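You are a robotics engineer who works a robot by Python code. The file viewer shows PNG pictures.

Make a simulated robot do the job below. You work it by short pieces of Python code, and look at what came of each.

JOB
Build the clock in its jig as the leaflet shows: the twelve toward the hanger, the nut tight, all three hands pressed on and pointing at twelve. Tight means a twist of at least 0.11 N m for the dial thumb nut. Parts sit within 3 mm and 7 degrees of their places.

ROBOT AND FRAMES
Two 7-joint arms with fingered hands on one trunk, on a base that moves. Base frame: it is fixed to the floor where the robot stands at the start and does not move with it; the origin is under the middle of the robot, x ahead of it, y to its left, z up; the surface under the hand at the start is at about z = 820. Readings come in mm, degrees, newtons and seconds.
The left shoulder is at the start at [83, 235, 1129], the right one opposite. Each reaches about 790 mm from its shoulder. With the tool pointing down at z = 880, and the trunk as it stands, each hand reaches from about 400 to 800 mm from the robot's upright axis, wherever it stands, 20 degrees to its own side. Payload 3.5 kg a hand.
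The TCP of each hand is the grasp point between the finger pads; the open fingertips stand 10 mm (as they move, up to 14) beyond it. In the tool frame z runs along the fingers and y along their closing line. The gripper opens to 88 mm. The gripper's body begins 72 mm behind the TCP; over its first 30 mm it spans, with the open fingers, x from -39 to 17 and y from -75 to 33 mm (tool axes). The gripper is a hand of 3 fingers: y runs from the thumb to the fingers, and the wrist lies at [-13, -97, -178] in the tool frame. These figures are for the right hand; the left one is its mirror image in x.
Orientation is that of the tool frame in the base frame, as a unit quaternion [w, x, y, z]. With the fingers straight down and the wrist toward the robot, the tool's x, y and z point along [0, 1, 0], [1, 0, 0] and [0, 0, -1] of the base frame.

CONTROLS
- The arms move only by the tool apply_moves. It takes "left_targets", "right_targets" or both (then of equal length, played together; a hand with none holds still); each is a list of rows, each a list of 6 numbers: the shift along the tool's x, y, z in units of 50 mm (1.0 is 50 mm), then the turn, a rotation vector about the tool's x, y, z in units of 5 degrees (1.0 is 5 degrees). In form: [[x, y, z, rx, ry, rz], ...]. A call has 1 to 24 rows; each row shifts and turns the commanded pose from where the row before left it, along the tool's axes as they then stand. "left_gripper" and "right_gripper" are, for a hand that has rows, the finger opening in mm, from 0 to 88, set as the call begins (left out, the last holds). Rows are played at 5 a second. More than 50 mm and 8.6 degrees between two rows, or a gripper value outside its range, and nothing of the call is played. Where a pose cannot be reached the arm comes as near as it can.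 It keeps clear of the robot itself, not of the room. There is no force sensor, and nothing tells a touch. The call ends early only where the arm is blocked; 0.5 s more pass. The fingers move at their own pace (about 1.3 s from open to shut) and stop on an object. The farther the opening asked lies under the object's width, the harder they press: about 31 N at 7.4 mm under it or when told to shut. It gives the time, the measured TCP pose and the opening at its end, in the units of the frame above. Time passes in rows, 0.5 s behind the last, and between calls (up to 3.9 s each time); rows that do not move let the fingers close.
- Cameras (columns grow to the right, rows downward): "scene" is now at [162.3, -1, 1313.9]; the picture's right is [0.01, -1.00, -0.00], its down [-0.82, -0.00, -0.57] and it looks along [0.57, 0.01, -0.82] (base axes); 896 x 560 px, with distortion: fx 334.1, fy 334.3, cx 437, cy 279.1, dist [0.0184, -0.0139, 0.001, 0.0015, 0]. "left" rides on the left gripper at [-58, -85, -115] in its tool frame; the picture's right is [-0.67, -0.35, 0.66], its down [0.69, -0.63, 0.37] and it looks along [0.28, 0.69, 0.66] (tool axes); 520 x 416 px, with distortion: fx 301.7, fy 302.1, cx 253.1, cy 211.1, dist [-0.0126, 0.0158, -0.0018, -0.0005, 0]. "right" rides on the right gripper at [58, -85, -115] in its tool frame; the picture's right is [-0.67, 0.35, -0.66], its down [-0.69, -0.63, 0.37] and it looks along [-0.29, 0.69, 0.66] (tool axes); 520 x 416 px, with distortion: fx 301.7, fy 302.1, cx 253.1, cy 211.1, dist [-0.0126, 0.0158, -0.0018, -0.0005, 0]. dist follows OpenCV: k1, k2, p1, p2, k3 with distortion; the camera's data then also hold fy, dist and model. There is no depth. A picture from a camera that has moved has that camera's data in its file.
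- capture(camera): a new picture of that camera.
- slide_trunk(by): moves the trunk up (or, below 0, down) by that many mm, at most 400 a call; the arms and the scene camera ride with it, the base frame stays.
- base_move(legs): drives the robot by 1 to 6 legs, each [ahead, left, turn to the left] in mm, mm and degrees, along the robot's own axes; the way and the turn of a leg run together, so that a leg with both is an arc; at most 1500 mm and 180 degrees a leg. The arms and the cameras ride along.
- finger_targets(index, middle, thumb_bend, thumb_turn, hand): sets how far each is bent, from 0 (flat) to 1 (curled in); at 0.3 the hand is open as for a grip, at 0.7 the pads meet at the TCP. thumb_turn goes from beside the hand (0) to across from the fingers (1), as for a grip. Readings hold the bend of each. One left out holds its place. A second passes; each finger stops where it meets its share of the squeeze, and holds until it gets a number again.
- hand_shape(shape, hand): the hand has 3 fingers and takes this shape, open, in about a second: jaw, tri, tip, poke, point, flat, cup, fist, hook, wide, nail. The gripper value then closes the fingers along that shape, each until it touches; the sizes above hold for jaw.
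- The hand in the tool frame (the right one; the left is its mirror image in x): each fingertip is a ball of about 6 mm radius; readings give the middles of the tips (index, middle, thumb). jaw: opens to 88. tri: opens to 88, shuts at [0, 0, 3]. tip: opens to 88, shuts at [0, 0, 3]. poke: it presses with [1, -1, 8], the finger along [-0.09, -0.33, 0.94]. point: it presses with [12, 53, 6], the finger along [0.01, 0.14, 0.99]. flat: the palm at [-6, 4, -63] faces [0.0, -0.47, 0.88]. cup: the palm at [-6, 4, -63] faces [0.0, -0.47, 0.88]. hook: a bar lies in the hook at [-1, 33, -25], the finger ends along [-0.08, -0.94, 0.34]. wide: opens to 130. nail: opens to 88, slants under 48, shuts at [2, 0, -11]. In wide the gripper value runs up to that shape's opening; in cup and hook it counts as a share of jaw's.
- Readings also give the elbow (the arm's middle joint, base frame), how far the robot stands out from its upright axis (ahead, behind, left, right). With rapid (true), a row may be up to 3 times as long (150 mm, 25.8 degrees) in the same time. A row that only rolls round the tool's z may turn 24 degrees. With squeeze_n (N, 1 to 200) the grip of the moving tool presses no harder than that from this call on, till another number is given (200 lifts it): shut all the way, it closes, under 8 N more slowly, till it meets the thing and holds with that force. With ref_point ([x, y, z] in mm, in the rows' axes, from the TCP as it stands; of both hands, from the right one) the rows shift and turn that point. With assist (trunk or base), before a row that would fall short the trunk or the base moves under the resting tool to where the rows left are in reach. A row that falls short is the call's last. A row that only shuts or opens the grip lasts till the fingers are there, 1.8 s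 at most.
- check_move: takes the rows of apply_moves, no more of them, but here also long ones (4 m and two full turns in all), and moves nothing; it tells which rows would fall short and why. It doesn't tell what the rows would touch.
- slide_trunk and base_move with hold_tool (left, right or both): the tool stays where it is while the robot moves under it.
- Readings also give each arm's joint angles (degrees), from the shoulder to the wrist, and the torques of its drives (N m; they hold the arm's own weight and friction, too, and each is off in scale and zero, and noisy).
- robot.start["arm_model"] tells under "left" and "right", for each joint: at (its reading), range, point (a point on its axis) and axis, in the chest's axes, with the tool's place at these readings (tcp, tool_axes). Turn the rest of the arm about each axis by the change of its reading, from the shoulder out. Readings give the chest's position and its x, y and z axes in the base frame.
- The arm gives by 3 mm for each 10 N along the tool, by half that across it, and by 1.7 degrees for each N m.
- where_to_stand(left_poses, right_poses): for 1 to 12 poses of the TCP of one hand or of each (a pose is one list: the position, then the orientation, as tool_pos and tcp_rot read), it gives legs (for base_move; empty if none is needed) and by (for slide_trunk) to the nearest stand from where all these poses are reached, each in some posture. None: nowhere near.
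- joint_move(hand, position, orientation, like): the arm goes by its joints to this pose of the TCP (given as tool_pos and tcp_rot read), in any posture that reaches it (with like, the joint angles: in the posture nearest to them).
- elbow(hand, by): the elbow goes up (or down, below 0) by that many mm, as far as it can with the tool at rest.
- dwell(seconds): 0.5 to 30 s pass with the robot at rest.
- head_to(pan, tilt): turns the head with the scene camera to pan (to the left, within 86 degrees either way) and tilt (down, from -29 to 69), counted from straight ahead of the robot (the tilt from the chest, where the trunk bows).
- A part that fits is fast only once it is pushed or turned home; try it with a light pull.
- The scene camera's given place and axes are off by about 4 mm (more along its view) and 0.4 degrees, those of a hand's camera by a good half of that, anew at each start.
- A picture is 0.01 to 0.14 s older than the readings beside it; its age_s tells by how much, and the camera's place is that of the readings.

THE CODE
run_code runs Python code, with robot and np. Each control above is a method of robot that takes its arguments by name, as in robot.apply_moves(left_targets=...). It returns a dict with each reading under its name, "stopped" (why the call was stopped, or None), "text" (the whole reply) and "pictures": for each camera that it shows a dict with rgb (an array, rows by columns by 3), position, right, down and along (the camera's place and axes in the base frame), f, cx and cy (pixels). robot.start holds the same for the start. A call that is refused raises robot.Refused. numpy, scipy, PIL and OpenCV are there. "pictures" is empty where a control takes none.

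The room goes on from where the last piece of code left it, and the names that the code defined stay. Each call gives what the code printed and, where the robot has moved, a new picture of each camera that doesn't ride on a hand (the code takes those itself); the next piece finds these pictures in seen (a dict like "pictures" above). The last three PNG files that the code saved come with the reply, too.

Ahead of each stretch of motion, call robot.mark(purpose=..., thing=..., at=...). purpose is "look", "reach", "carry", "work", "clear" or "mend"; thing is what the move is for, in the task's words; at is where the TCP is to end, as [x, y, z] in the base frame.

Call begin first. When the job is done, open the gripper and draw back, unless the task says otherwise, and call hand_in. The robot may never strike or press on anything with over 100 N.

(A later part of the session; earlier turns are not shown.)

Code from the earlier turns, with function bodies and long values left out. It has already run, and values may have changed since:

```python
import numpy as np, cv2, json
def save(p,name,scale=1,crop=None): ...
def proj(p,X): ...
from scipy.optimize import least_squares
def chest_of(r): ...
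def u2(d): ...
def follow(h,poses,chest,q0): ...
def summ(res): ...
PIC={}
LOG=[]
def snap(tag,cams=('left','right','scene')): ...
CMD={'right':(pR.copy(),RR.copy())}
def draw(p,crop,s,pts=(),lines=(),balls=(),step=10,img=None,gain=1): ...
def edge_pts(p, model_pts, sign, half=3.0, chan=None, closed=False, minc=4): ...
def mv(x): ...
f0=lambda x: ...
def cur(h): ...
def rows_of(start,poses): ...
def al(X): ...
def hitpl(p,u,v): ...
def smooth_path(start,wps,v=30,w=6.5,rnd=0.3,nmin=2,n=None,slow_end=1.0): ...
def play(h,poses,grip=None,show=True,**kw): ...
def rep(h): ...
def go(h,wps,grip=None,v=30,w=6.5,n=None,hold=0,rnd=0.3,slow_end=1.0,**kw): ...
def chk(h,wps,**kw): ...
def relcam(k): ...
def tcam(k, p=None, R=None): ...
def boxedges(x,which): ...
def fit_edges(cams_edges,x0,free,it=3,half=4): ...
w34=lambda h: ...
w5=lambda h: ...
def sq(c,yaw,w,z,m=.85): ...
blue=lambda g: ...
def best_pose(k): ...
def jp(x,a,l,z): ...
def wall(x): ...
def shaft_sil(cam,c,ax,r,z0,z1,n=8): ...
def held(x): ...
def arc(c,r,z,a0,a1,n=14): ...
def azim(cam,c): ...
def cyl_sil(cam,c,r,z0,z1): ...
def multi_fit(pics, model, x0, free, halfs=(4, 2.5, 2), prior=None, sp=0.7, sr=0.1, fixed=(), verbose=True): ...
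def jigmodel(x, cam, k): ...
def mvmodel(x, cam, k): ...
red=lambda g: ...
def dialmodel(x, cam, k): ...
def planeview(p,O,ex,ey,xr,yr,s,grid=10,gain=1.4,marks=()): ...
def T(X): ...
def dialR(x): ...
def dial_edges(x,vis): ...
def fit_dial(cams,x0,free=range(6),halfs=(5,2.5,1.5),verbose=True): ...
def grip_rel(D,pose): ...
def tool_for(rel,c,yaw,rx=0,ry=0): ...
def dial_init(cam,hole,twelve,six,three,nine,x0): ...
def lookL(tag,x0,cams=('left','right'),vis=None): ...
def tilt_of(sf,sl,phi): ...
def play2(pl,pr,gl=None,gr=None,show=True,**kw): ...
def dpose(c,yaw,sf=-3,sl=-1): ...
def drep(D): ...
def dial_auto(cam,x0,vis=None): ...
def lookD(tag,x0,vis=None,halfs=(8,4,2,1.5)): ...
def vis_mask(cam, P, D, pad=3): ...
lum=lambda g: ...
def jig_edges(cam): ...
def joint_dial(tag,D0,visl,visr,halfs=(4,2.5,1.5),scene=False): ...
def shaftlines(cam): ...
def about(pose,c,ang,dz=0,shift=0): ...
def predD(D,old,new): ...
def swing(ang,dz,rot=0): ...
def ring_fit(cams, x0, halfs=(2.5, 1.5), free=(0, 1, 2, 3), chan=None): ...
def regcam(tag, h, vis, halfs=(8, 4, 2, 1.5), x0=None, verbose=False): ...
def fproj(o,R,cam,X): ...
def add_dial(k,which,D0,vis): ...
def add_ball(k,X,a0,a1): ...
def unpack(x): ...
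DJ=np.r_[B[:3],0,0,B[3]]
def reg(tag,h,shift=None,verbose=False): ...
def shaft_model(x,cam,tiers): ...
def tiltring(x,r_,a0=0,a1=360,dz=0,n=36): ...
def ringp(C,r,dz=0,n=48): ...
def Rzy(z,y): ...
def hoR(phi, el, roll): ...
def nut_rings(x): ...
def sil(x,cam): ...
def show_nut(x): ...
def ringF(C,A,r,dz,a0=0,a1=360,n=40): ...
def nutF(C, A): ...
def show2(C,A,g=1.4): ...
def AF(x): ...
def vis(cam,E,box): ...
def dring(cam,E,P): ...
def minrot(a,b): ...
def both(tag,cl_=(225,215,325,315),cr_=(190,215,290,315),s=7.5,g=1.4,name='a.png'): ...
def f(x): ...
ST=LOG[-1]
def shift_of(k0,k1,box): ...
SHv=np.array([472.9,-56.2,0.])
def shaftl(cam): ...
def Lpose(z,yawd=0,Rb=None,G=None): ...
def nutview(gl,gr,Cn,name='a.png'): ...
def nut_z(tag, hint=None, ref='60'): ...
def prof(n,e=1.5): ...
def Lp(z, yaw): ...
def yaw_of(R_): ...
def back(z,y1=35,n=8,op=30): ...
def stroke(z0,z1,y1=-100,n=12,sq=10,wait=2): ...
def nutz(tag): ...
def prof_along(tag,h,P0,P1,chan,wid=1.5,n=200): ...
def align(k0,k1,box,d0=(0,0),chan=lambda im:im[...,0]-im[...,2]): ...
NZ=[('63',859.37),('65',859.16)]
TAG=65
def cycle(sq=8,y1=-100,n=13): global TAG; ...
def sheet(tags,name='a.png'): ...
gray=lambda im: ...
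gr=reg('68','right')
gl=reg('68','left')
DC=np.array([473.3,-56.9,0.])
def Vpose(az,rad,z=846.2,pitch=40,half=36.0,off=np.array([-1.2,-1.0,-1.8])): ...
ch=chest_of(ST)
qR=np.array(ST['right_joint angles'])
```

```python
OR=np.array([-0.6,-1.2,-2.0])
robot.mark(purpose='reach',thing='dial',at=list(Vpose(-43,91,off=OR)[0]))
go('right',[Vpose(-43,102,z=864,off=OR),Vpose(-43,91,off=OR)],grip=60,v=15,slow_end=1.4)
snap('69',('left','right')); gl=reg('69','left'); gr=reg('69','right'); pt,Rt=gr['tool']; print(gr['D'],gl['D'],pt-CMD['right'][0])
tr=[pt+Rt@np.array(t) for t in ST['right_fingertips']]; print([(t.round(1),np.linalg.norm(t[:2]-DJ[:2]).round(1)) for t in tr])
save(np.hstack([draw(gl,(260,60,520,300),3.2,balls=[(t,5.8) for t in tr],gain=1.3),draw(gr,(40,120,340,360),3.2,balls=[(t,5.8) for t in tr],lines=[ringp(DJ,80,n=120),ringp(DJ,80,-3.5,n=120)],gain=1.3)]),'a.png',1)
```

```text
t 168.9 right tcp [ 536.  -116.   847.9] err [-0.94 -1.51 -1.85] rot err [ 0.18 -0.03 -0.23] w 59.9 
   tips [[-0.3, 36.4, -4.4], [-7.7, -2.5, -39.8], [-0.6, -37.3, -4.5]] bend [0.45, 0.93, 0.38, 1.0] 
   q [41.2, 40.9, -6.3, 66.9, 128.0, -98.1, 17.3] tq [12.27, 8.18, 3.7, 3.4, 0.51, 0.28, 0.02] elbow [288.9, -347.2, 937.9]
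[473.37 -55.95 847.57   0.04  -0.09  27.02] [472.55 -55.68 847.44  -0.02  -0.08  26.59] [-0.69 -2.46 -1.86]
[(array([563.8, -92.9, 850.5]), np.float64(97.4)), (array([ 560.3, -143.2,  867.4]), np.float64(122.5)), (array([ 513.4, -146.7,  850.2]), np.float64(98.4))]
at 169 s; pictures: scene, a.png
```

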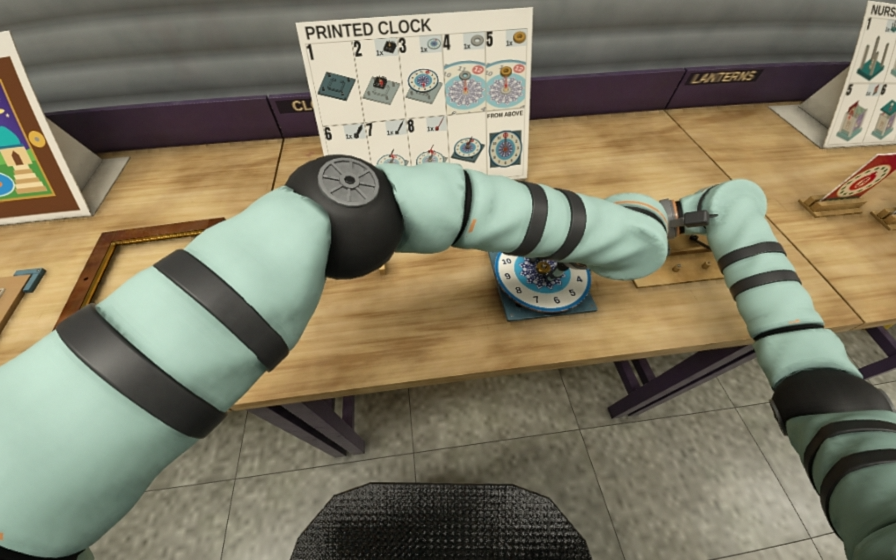

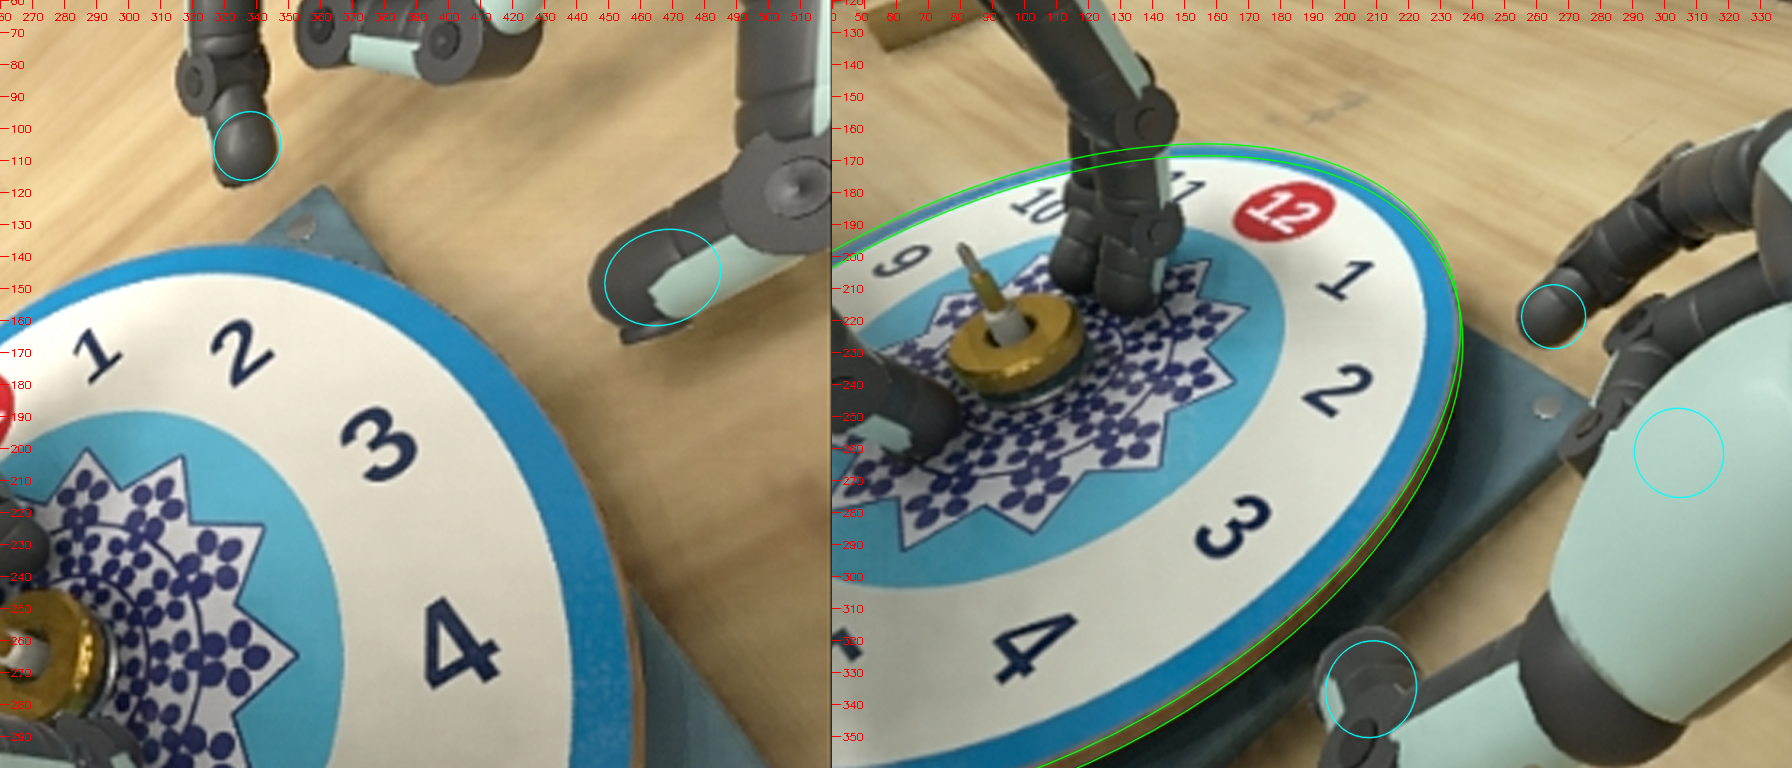

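```python
OR=np.array([-0.7,-2.4,-1.9])
def Vpose(az,rad,z=846.1,pitch=40,half=41.5,tz=-1.0):
    R_=hoR(az+180,-pitch,0)[0]; m=DC+np.r_[u2(az)[:2],0]*np.sqrt(rad**2-half**2)+[0,0,z]
    return (m-R_@np.array([0,-0.4,tz])-OR,R_)
robot.mark(purpose='reach',thing='dial',at=list(Vpose(-43,86.5)[0]))
go('right',[Vpose(-43,92),Vpose(-43,87)],grip=70,n=5,slow_end=1.4)
def vcheck(tag):
    global gl,gr
    snap(tag,('left','right')); gl=reg(tag,'left'); gr=reg(tag,'right'); pt,Rt=gr['tool']; print('R',gr['D'],'L',gl['D'],'off',pt-CMD['right'][0])
    tr=[pt+Rt@np.array(t) for t in ST['right_fingertips']]; print([(t.round(1),float(np.linalg.norm(t[:2]-DJ[:2]).round(1))) for t in tr[::2]])
    save(np.hstack([draw(gl,(260,60,520,300),3.2,balls=[(t,5.8) for t in tr],gain=1.3),draw(gr,(40,130,340,370),3.2,balls=[(t,5.8) for t in tr],lines=[ringp(DJ,80,n=120),ringp(DJ,80,-3.5,n=120)],gain=1.3)]),'a.png',1)
vcheck('70')
```

```text
t 170.0 right tcp [ 528.2 -106.3  845.1] err [-1.43 -0.47 -2.26] rot err [ 0.18 -0.03 -0.23] w 70.2 
   tips [[-0.1, 40.7, 1.5], [-7.7, -2.5, -39.8], [-0.6, -42.1, 1.8]] bend [0.38, 0.93, 0.38, 1.0] 
   q [39.9, 40.3, -6.6, 69.7, 126.7, -96.5, 18.2] tq [12.1, 7.52, 3.58, 3.37, 0.54, 0.25, 0.01] elbow [286.9, -351.4, 934.2]
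R [472.18 -55.75 847.09   0.05  -0.1   24.86] L [472.48 -55.62 847.42  -0.02  -0.04  26.73] off [-0.66 -2.42 -1.64]
[(array([556.1, -77.9, 844.8]), 85.4), (array([ 499.4, -138.2,  844. ]), 85.4)]
at 170 s; pictures: scene, a.png
```

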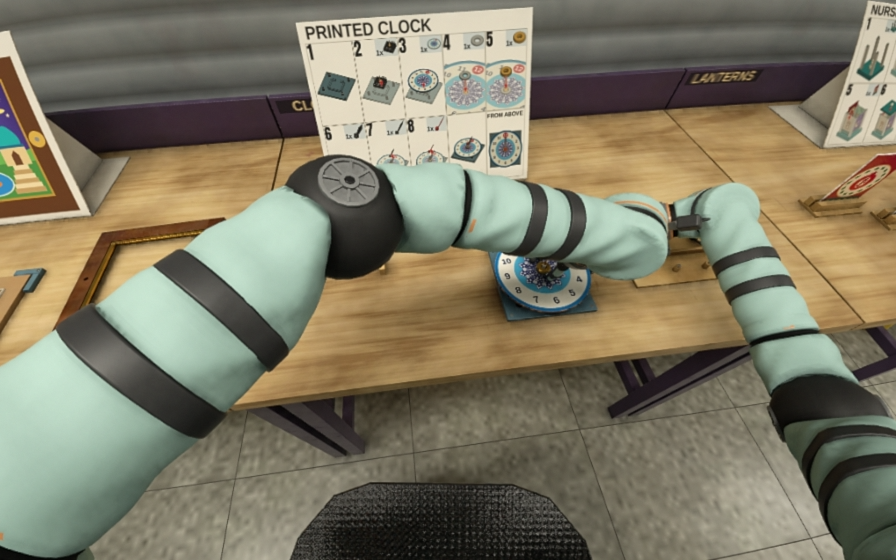

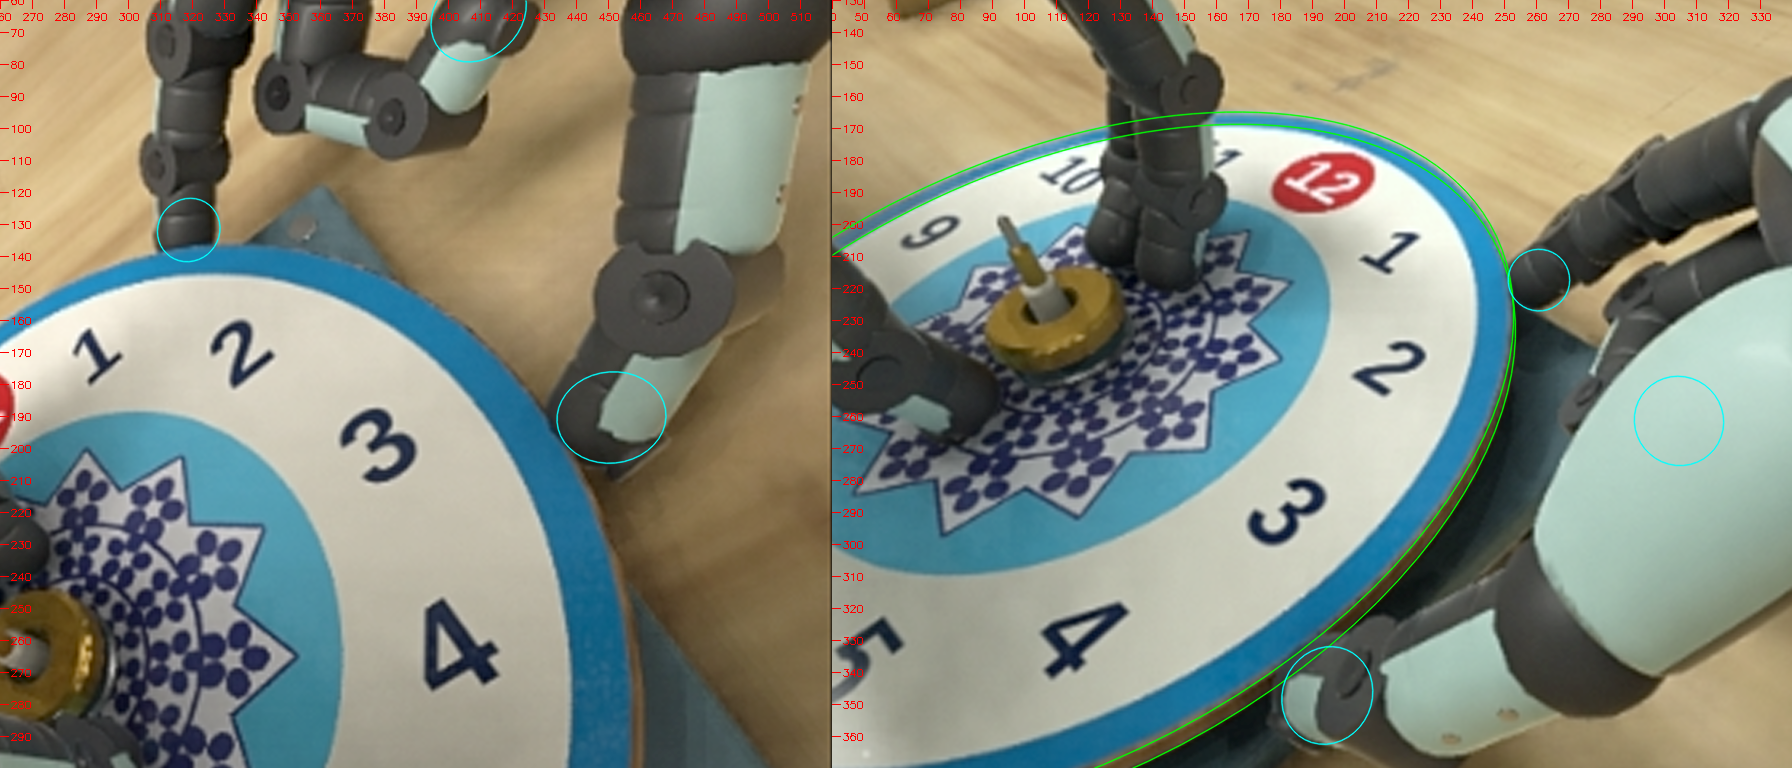

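```python
OR=np.array([-0.66,-2.42,-1.7])
def VP(az,rad): return Vpose(az,rad,z=846.2,half=41.4,tz=1.65)
robot.mark(purpose='work',thing='dial',at=list(VP(-47.2,84.2)[0]))
play('right',[VP(-43,85.6),VP(-43,84.6),VP(-43,84.2)]+[VP(-43-4.2*s,84.2) for s in prof(4)])
DJ[5]=23.0
vcheck('71')
print('shift vs jig, left cam: pin',align('70_l','71_l',(250,255,270,268)),'jig screw',align('70_l','71_l',(345,122,365,140),chan=gray))
```

```text
t 171.7 right tcp [ 523.5 -109.3  846.9] err [-1.43 -0.37 -2.06] rot err [ 0.07 -0.03 -0.08] w 70.2 
   tips [[-0.1, 40.7, 1.5], [-7.7, -2.5, -39.8], [-0.6, -42.1, 1.8]] bend [0.38, 0.93, 0.38, 1.0] 
   q [36.2, 41.2, -5.4, 75.6, 123.5, -91.8, 21.2] tq [11.16, 8.41, 3.99, 3.94, 0.46, 0.41, 0.06] elbow [271.8, -361.7, 926.5]
R [472.42 -54.53 847.6    0.16  -0.1   23.56] L [471.53 -55.35 847.41  -0.02  -0.06  23.85] off [ 0.01 -2.79 -1.51]
[(array([554.2, -83.4, 846.3]), 85.1), (array([ 493.2, -139.5,  845.9]), 84.9)]
shift vs jig, left cam: pin [0.01 0.23] jig screw [0.77 1.46]
at 172 s; pictures: scene, a.png
```

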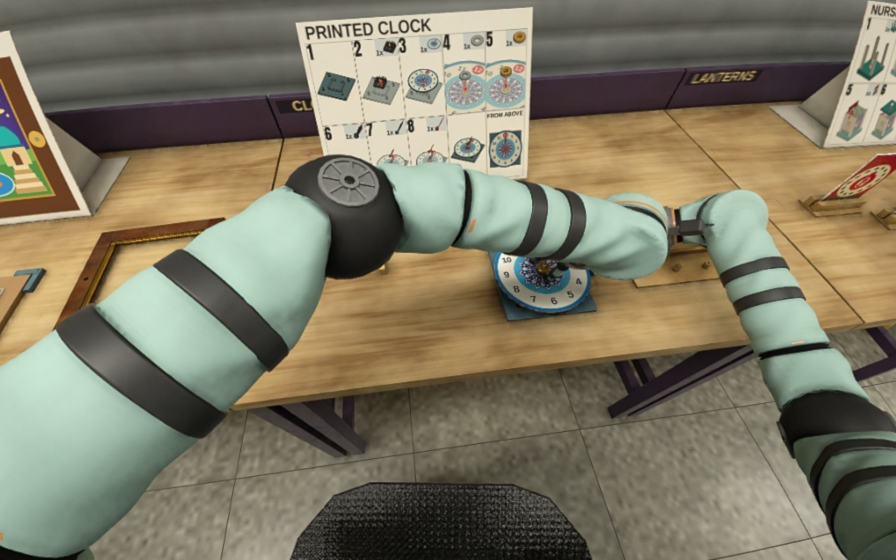

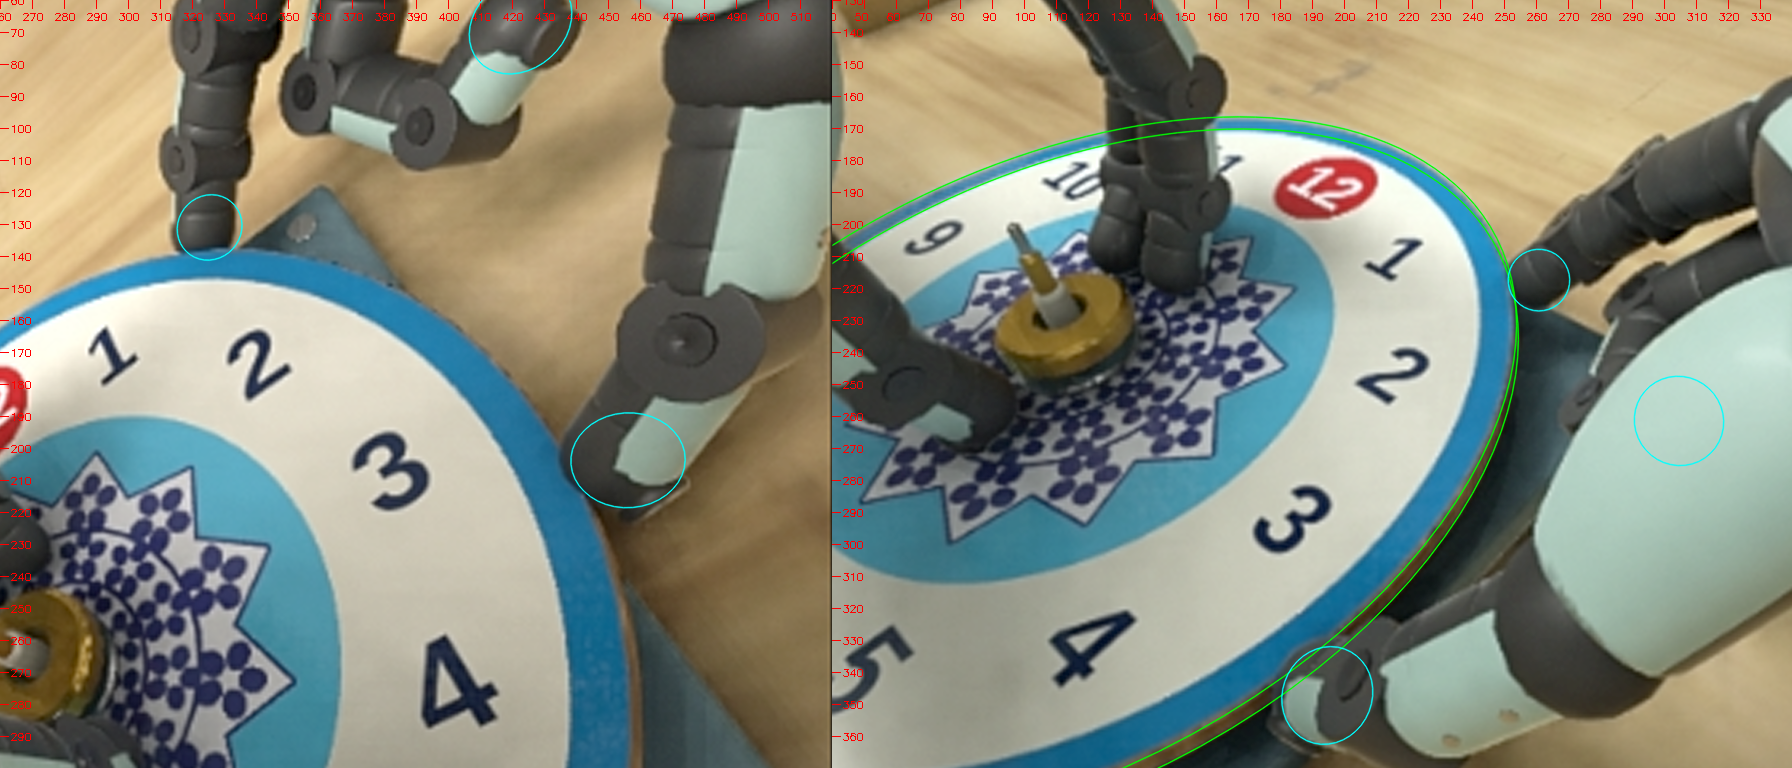

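```python
rb=lambda im: im[...,0]-im[...,2]
def nutfit(tag,x0=None,show=None):
    gl=reg(tag,'left'); gr=reg(tag,'right'); x=np.r_[SHv[:2],858.3,10.9] if x0 is None else np.array(x0)
    # top face's far outline in both cameras (brass against the dial), and the hole's near edge against the white shaft
    def curves(y,g):
        az=azim(g,y); return [arc(y,y[3],y[2],az-85,az-25,14),arc(y,y[3],y[2],az+25,az+85,14),arc(y,4.45,y[2],az+150,az+210,8)]
    for it in range(4):
        obs=[(g,j,edge_pts(g,E,0,3 if it<2 else 1.5,chan=rb)) for g in(gl,gr) for j,E in enumerate(curves(x,g))]
        def f(y):
            o=[]
            for g,j,e in obs:
                uv=proj(g,curves(y,g)[j]); o+=[(uv[i]-P)@n for i,P,n in e]
            return np.r_[o,(y[3]-10.9)*3]
        s=least_squares(f,x,loss='soft_l1',f_scale=.3); x=s.x
    if show:
        L_=[ringp(x,x[3]),ringp(x,4.45),ringp(x,11,-5),ringp(np.r_[x[:2],849.3],11)]
        ul=proj(gl,x[:3]).ravel().astype(int); ur=proj(gr,x[:3]).ravel().astype(int); bl=(ul[0]-30,ul[1]-27,ul[0]+34,ul[1]+27); br=(ur[0]-32,ur[1]-24,ur[0]+32,ur[1]+30)
        save(np.vstack([np.hstack([draw(gl,bl,10,gain=1.4,lines=L_),draw(gr,br,10,gain=1.4,lines=L_)]),np.hstack([draw(gl,bl,10,gain=1.6),draw(gr,br,10,gain=1.6)])]),show,1)
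    return x,gl,gr
x,gl,gr=nutfit('71',show='a.png'); print(x)
for t in('63','65','66','67','68','70'):
    DJ[5]={'63':24.4,'65':25.3}.get(t,26.3); print(t,nutfit(t,np.r_[SHv[:2],859,10.9])[0])
DJ[5]=23.6
```

```text
[473.7  -57.76 858.46  10.82]
63 [472.95 -56.55 859.74  10.94]
65 [472.99 -56.58 859.48  10.86]
66 [473.12 -56.65 859.16  10.88]
67 [473.08 -56.88 858.82  10.76]
68 [472.87 -57.48 858.48  10.77]
70 [472.84 -57.3  858.24  10.82]
at 172 s; pictures: a.png
```

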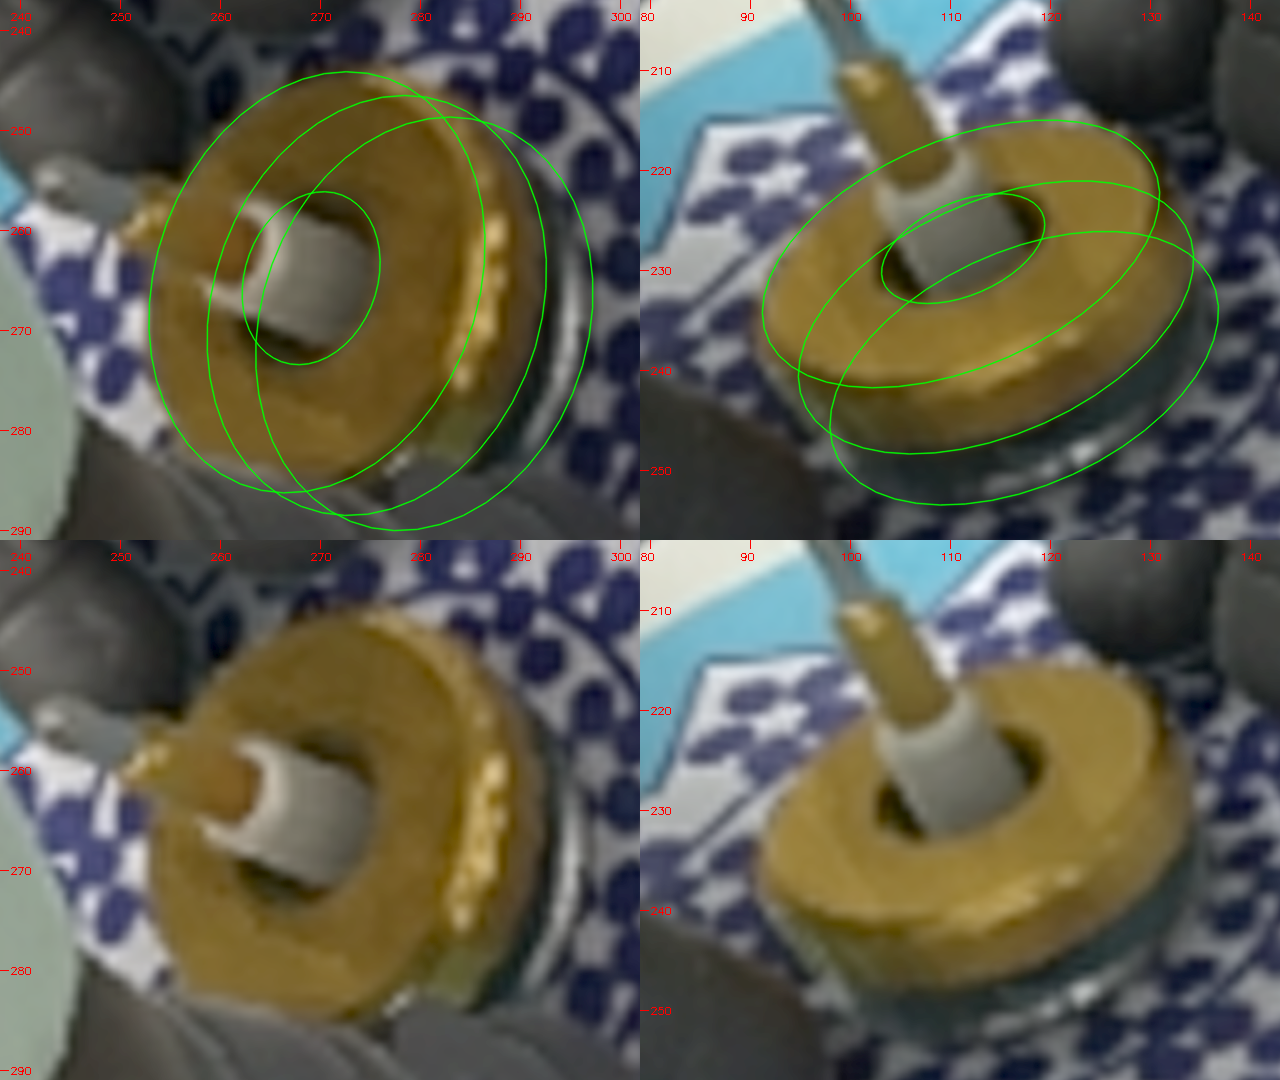

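```python
SHv=np.array([472.1,-55.9,0.]); XN=np.array([473.7,-57.7,858.4,10.85]); NZ=[('71',858.4)]; TAG=71
def cycle(sq=8,y1=-100,n=13,zmin=858.4,ret=True):
    global TAG,XN
    zt=NZ[-1][1]; z0=max(zt+0.8,zmin); z1=max(zt+0.5,zmin)
    stroke(z0,z1,y1=y1,n=n,sq=sq); e=ST; TAG+=1; snap('%de'%TAG,('left','right'))
    if not ret: rep('left'); return
    back(z1,op=28); t=str(TAG); snap(t,('left','right')); XN,gl,gr=nutfit(t,XN-[0,0,.25,0]); NZ.append((t,XN[2]))
    print(t,'t',ST['t'],'nut',XN[:3],'dial',gl['D'][[0,1,2,5]],gr['D'][[3,4,5]],'\n    end tips',e['left_fingertips'],'tq',e['left_joint torques'][4:],e['stopped'],ST['stopped'])
    return gl['D'][5]
robot.mark(purpose='work',thing='dial thumb nut',at=list(Lp(858.6,-100)[0]))
for i in range(4):
    y=cycle()
    if abs(y-23.3)>2.5 or ST['stopped']: break
def sheet(tags,name='a.png'):
    save(np.hstack([np.vstack([draw(PIC[t+'_l'],(240,235,310,295),5.5,gain=1.3)[:330,:385],draw(PIC[t+'_r'],(80,200,150,260),5.5,gain=1.3)[:330,:385]]) for t in tags]),name,1)
sheet([t for t,z in NZ[-4:]])
```

```text
72 t 178.6 nut [473.63 -57.53 857.78] dial [471.87 -55.61 848.    23.37] [ 0.16 -0.22 23.62] 
    end tips [[-4.6, 14.2, 4.6], [9.8, 13.3, 3.1], [0.0, -15.3, 2.4]] tq [0.13, 0.54, -0.11] None None
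73 t 185.6 nut [473.62 -57.52 857.5 ] dial [472.11 -55.52 848.28  22.88] [ 0.17 -0.14 22.99] 
    end tips [[-5.5, 12.3, 4.2], [8.9, 13.5, 3.5], [1.3, -15.4, 3.4]] tq [-0.31, 0.07, -0.13] None None
74 t 192.4 nut [473.57 -57.57 857.18] dial [471.73 -55.3  847.95  22.76] [ 0.12 -0.13 22.7 ] 
    end tips [[-4.7, 14.0, 3.9], [9.6, 11.3, 3.1], [0.8, -14.6, 1.8]] tq [-0.05, -0.71, -0.14] None None
75 t 199.4 nut [473.53 -57.35 856.7 ] dial [471.17 -55.33 848.    23.13] [ 0.12 -0.14 23.08] 
    end tips [[-5.3, 14.5, 3.0], [9.7, 12.2, 2.9], [0.4, -15.9, 2.4]] tq [-0.29, -0.35, -0.05] None None
at 199 s; pictures: scene, a.png
```

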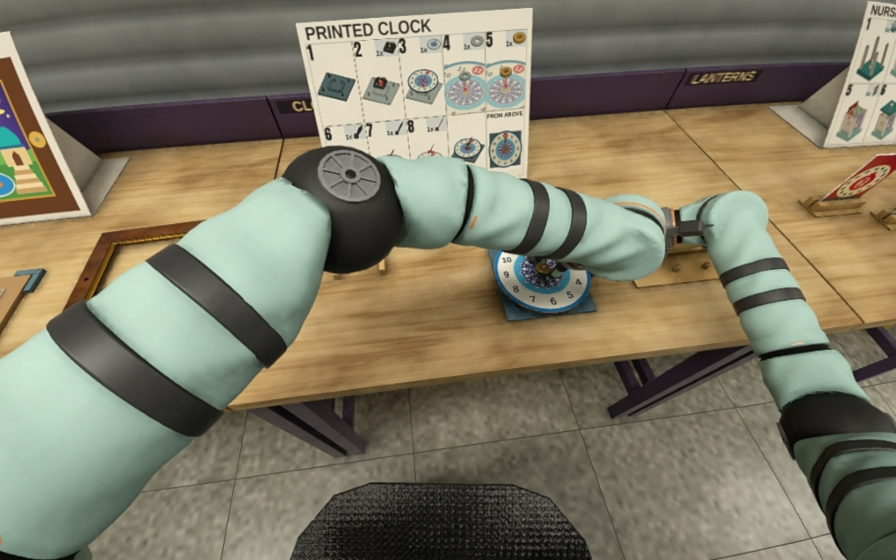

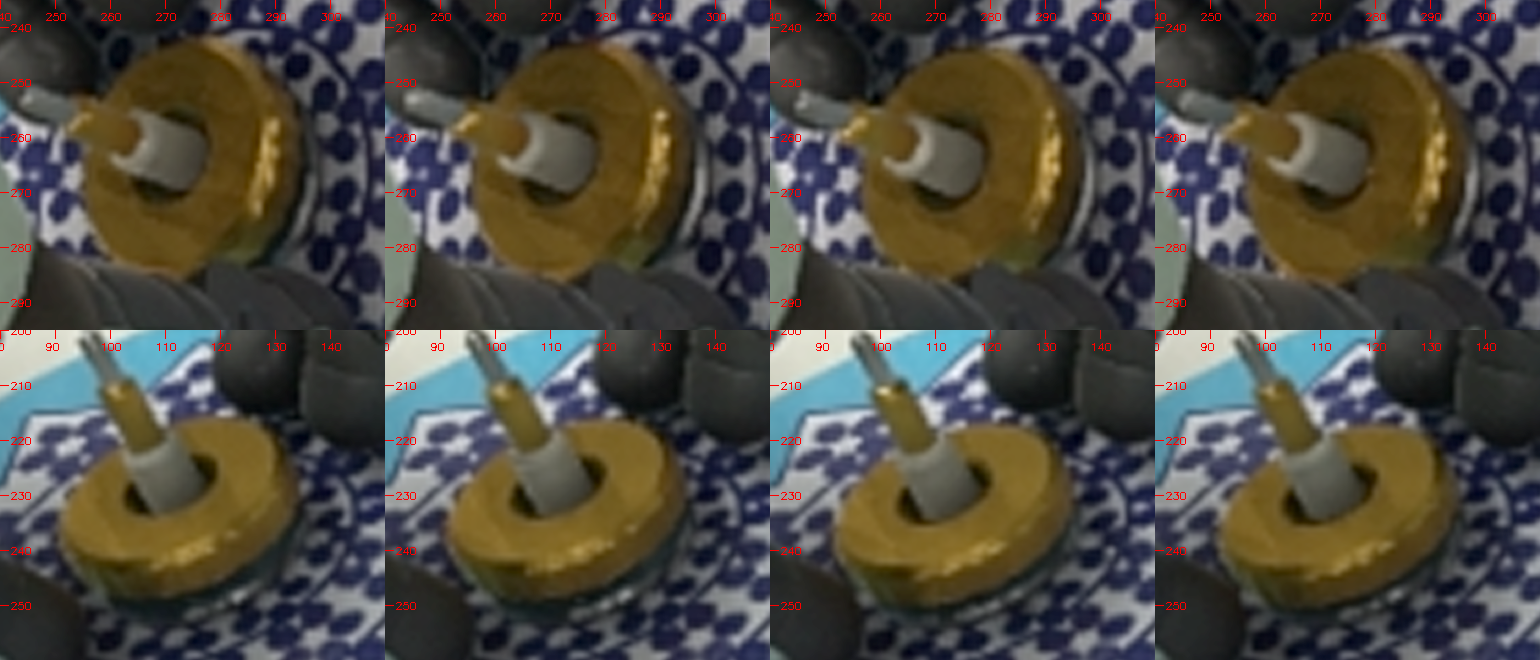

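```python
cycle(sq=10,zmin=858.2,ret=False); rep('right')
t='%de'%TAG
save(np.hstack([np.vstack([draw(PIC[k+'_l'],(235,230,315,300),7,gain=1.4),draw(PIC[k+'_r'],(75,195,155,265),7,gain=1.4)]) for k in('74e','75e',t)]),'a.png',1)
for k in('72e','73e','74e','75e',t):
    g=reg(k,'left'); print(k,g['D'],yaw_of(g['tool'][1]),g['tool'][0])
```

```text
t 203.2 left tcp [472.4 -55.4 858.7] err [0.74 0.06 0.7 ] rot err [-0.33  0.14 -0.21] w 15.3 
   tips [[-5.4, 13.7, 3.3], [8.6, 13.9, 2.9], [1.2, -14.4, 2.3]] bend [0.62, 0.64, 0.63, 1.0] 
   q [90.8, 0.9, -64.3, 37.8, 131.1, -83.5, -45.4] tq [11.66, 2.04, 1.91, 1.34, 0.47, -0.03, -0.01] elbow [254.5, 191.7, 1067.0]
t 203.2 right tcp [ 522.7 -108.4  847.1] err [-2.23  0.53 -1.86] rot err [ 0.08  0.13 -0.19] w 70.1 
   tips [[-0.1, 41.4, 1.6], [-7.7, -2.5, -39.8], [-0.6, -42.1, 1.8]] bend [0.38, 0.93, 0.39, 1.0] 
   q [36.1, 41.3, -5.4, 75.7, 123.5, -91.8, 21.2] tq [11.39, 7.42, 4.12, 3.6, 0.46, 0.29, 0.03] elbow [274.5, -364.4, 927.7]
72e [472.5  -54.91 847.55  -0.04  -0.04  23.02] -99.84150832984763 [472.77 -56.68 858.49]
73e [472.9  -55.22 847.94   0.01  -0.    22.74] -100.10655441281939 [472.66 -56.82 858.36]
74e [470.55 -55.76 848.89   0.03  -0.59  22.65] -99.86281274262967 [474.43 -57.53 858.24]
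75e [471.51 -54.95 849.51  -0.95  -0.41  22.9 ] -100.01183303382305 [473.21 -57.21 858.06]
76e [471.72 -55.1  848.49  -0.22  -0.35  23.06] -99.97754976878237 [473.69 -56.81 858.02]
at 203 s; pictures: scene, a.png
```

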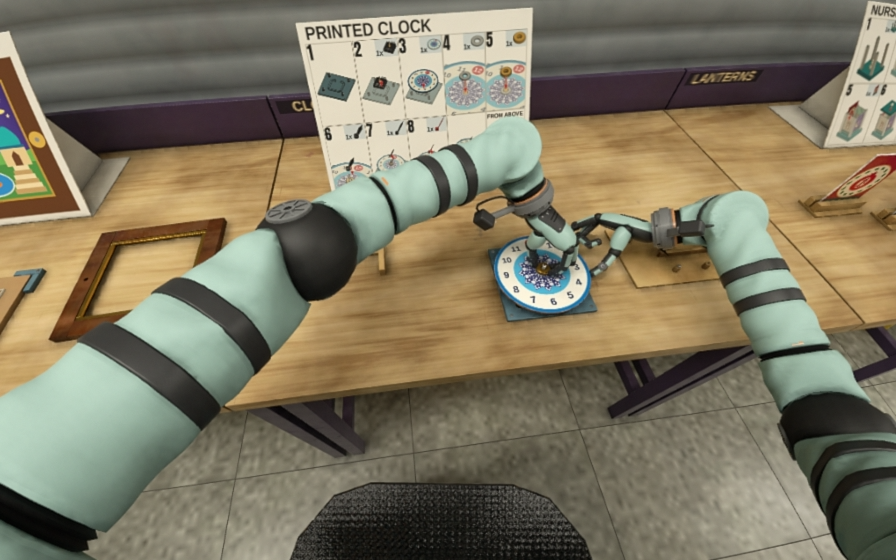

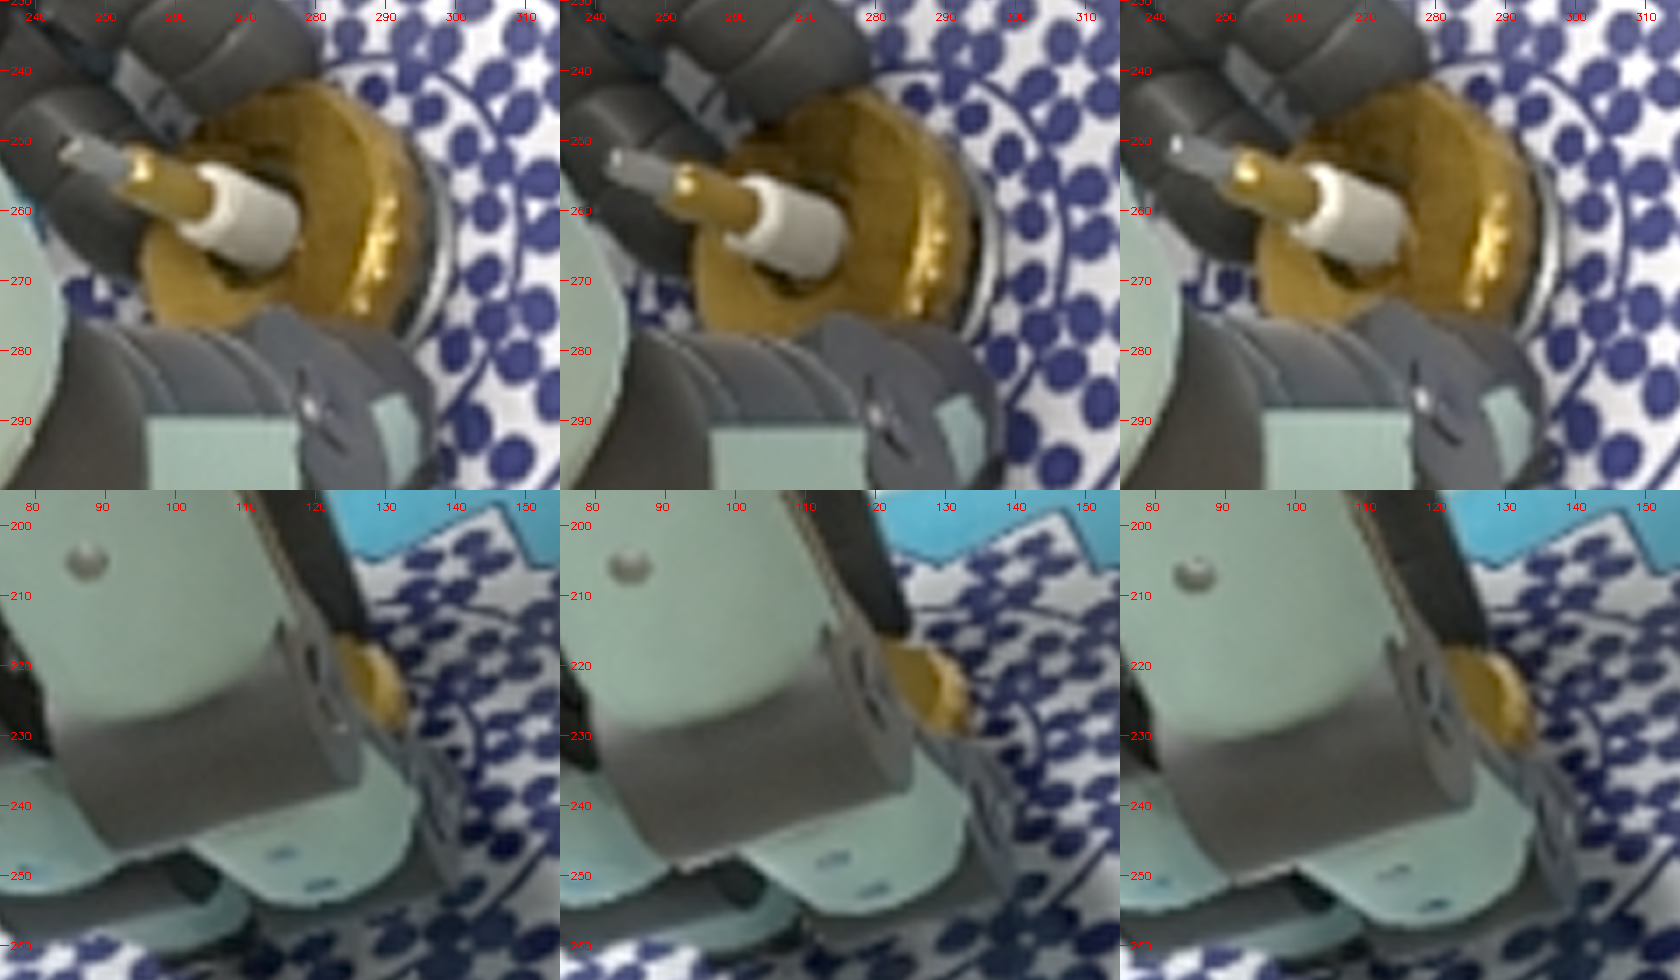

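```python
def ret_measure(z=858.2):
    global XN
    back(z,op=28); t=str(TAG); snap(t,('left','right')); XN,gl,gr=nutfit(t,XN-[0,0,.2,0]); NZ.append((t,XN[2])); print(t,'nut',XN[:3],'dial',gl['D'][[0,1,2,5]],gr['D'][[3,4,5]],ST['left_joint torques'])
ret_measure()
if NZ[-2][1]-NZ[-1][1]>0.15: cycle(sq=10,zmin=858.1,ret=False)
t='%de'%TAG
save(np.hstack([np.vstack([draw(PIC[k+'e_l'],(235,230,315,300),7,gain=1.4),draw(PIC[k2+'_r'],(75,195,155,265),7,gain=1.4)]) for k,k2 in(('75','74'),('76','75'),(str(TAG),'76'))]),'a.png',1)
g=reg(t,'left'); print(g['D'],yaw_of(g['tool'][1]))
```

```text
76 nut [473.55 -57.53 856.53] dial [472.11 -55.44 848.89  24.4 ] [ 0.13 -0.17 24.23] [9.98, 3.51, 2.38, -1.63, -0.43, -0.11, -0.16]
t 210.3 left tcp [470.4 -54.6 860.2] err [-1.26  0.86  2.3 ] rot err [-0.34  0.03 -0.1 ] w 13.3 
   tips [[-5.5, 11.9, 4.2], [10.5, 11.2, 2.9], [-0.3, -8.9, 0.4]] bend [0.64, 0.65, 0.63, 1.0] 
   q [90.9, 1.6, -64.1, 39.1, 130.9, -83.6, -44.6] tq [9.84, 2.47, 0.8, 1.42, -0.59, 0.04, -0.17] elbow [259.7, 198.2, 1065.7]
[472.67 -55.25 849.    -0.19   0.17  23.9 ] -100.31340788121632
at 210 s; pictures: scene, a.png
```

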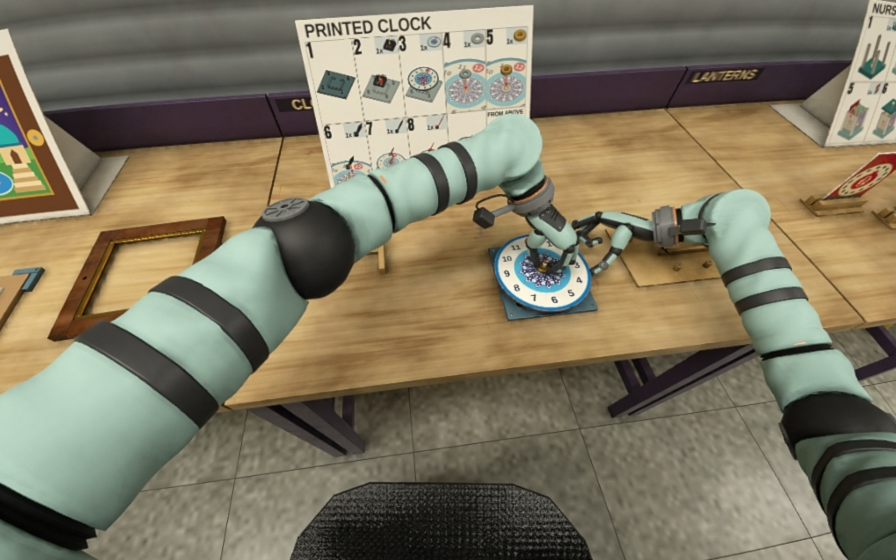

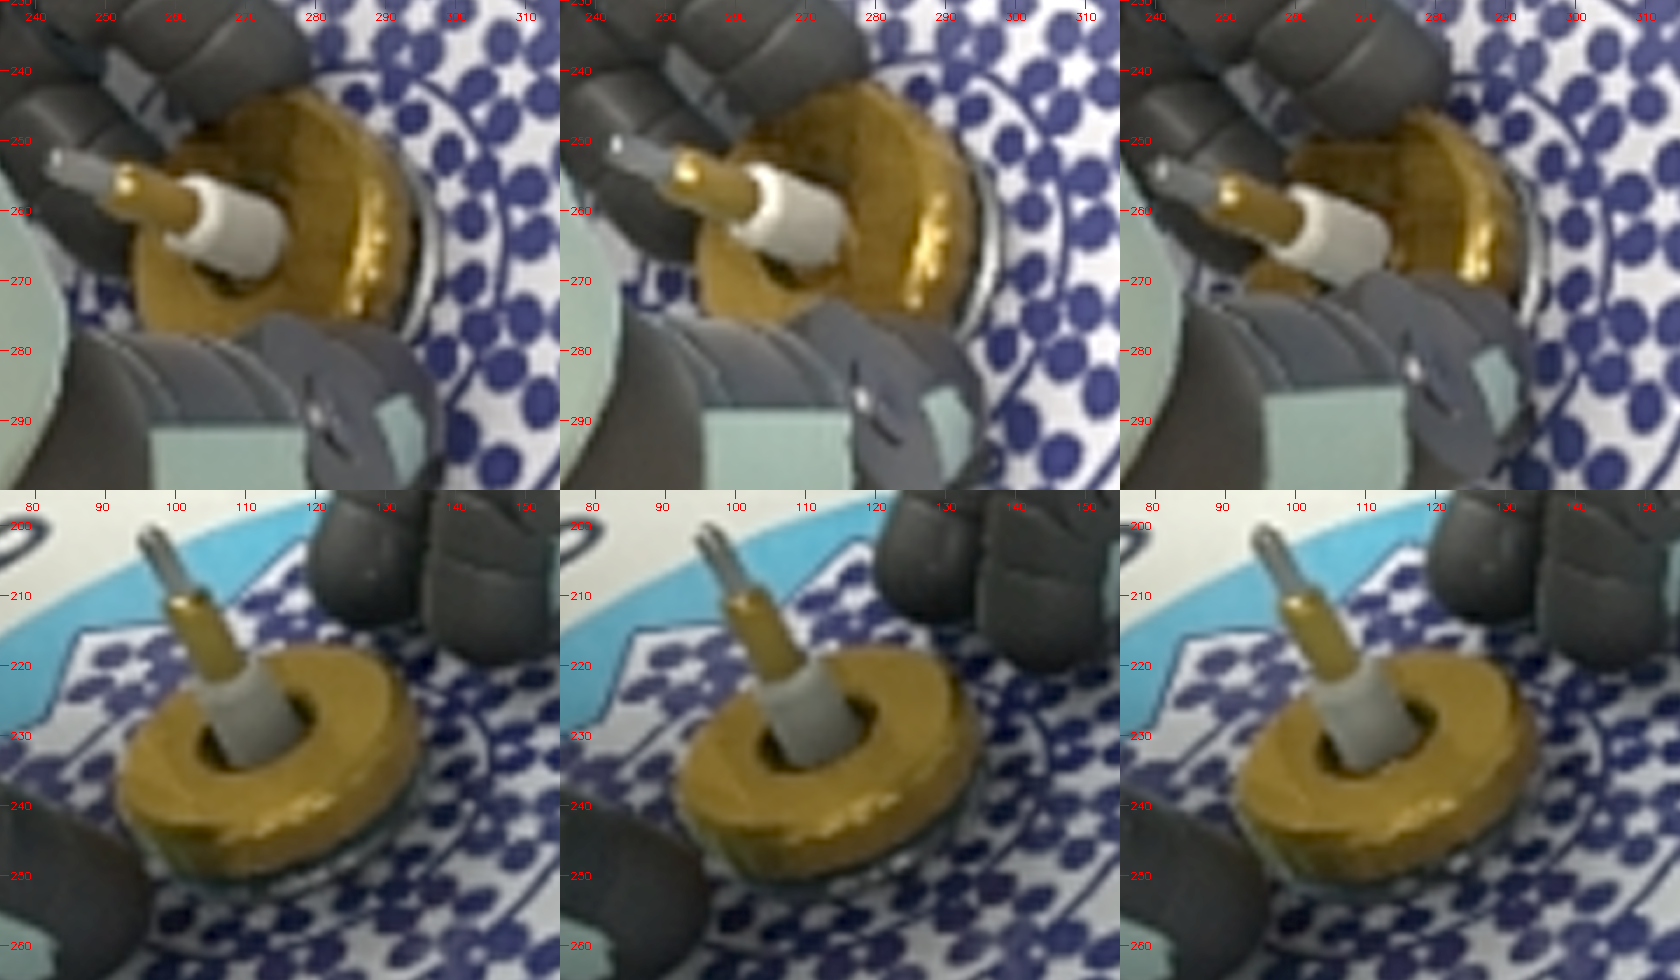

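```python
ret_measure(860.0); print(NZ)
for a,b in (('74','75'),('75','76'),('76','77')):
    print(a,b,'shaft',align(a+'_r',b+'_r',(96,205,110,222)),'nut far edge',align(a+'_r',b+'_r',(114,214,134,226)),'near',align(a+'_r',b+'_r',(90,240,125,256)),'hole',align(a+'_r',b+'_r',(103,228,121,239)))
nutfit('77',XN,show='a.png'); rep('left')
```

```text
77 nut [473.66 -57.49 856.37] dial [472.09 -55.6  848.76  24.22] [ 0.12 -0.15 23.98] [10.5, 3.33, 2.69, -1.85, -0.41, -0.1, -0.14]
[('71', 858.4), ('72', np.float64(857.7781897454731)), ('73', np.float64(857.5026817456269)), ('74', np.float64(857.1824937632286)), ('75', np.float64(856.6992576745748)), ('76', np.float64(856.5304075847503)), ('77', np.float64(856.368420770739))]
74 75 shaft [-0.3  -0.34] nut far edge [-0.19  0.12] near [-0.04  0.23] hole [-0.08  0.12]
75 76 shaft [-0.54  0.22] nut far edge [-0.28  0.62] near [-0.11  0.53] hole [-0.27  0.43]
76 77 shaft [ 0.65 -0.66] nut far edge [ 0.76 -0.42] near [ 0.5  -0.34] hole [ 0.67 -0.69]
t 213.1 left tcp [471.8 -53.3 862.1] err [-0.67  2.94  2.19] rot err [-0.15 -0.05 -0.03] w 27.1 
   tips [[-5.1, 20.2, 2.9], [9.2, 20.3, 3.3], [0.2, -21.1, 3.2]] bend [0.57, 0.57, 0.58, 1.0] 
   q [108.2, -3.9, -94.0, 60.4, 96.5, -99.0, 142.5] tq [10.5, 3.33, 2.69, -1.85, -0.41, -0.1, -0.14] elbow [256.6, 144.4, 1125.8]
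at 213 s; pictures: scene, a.png
```

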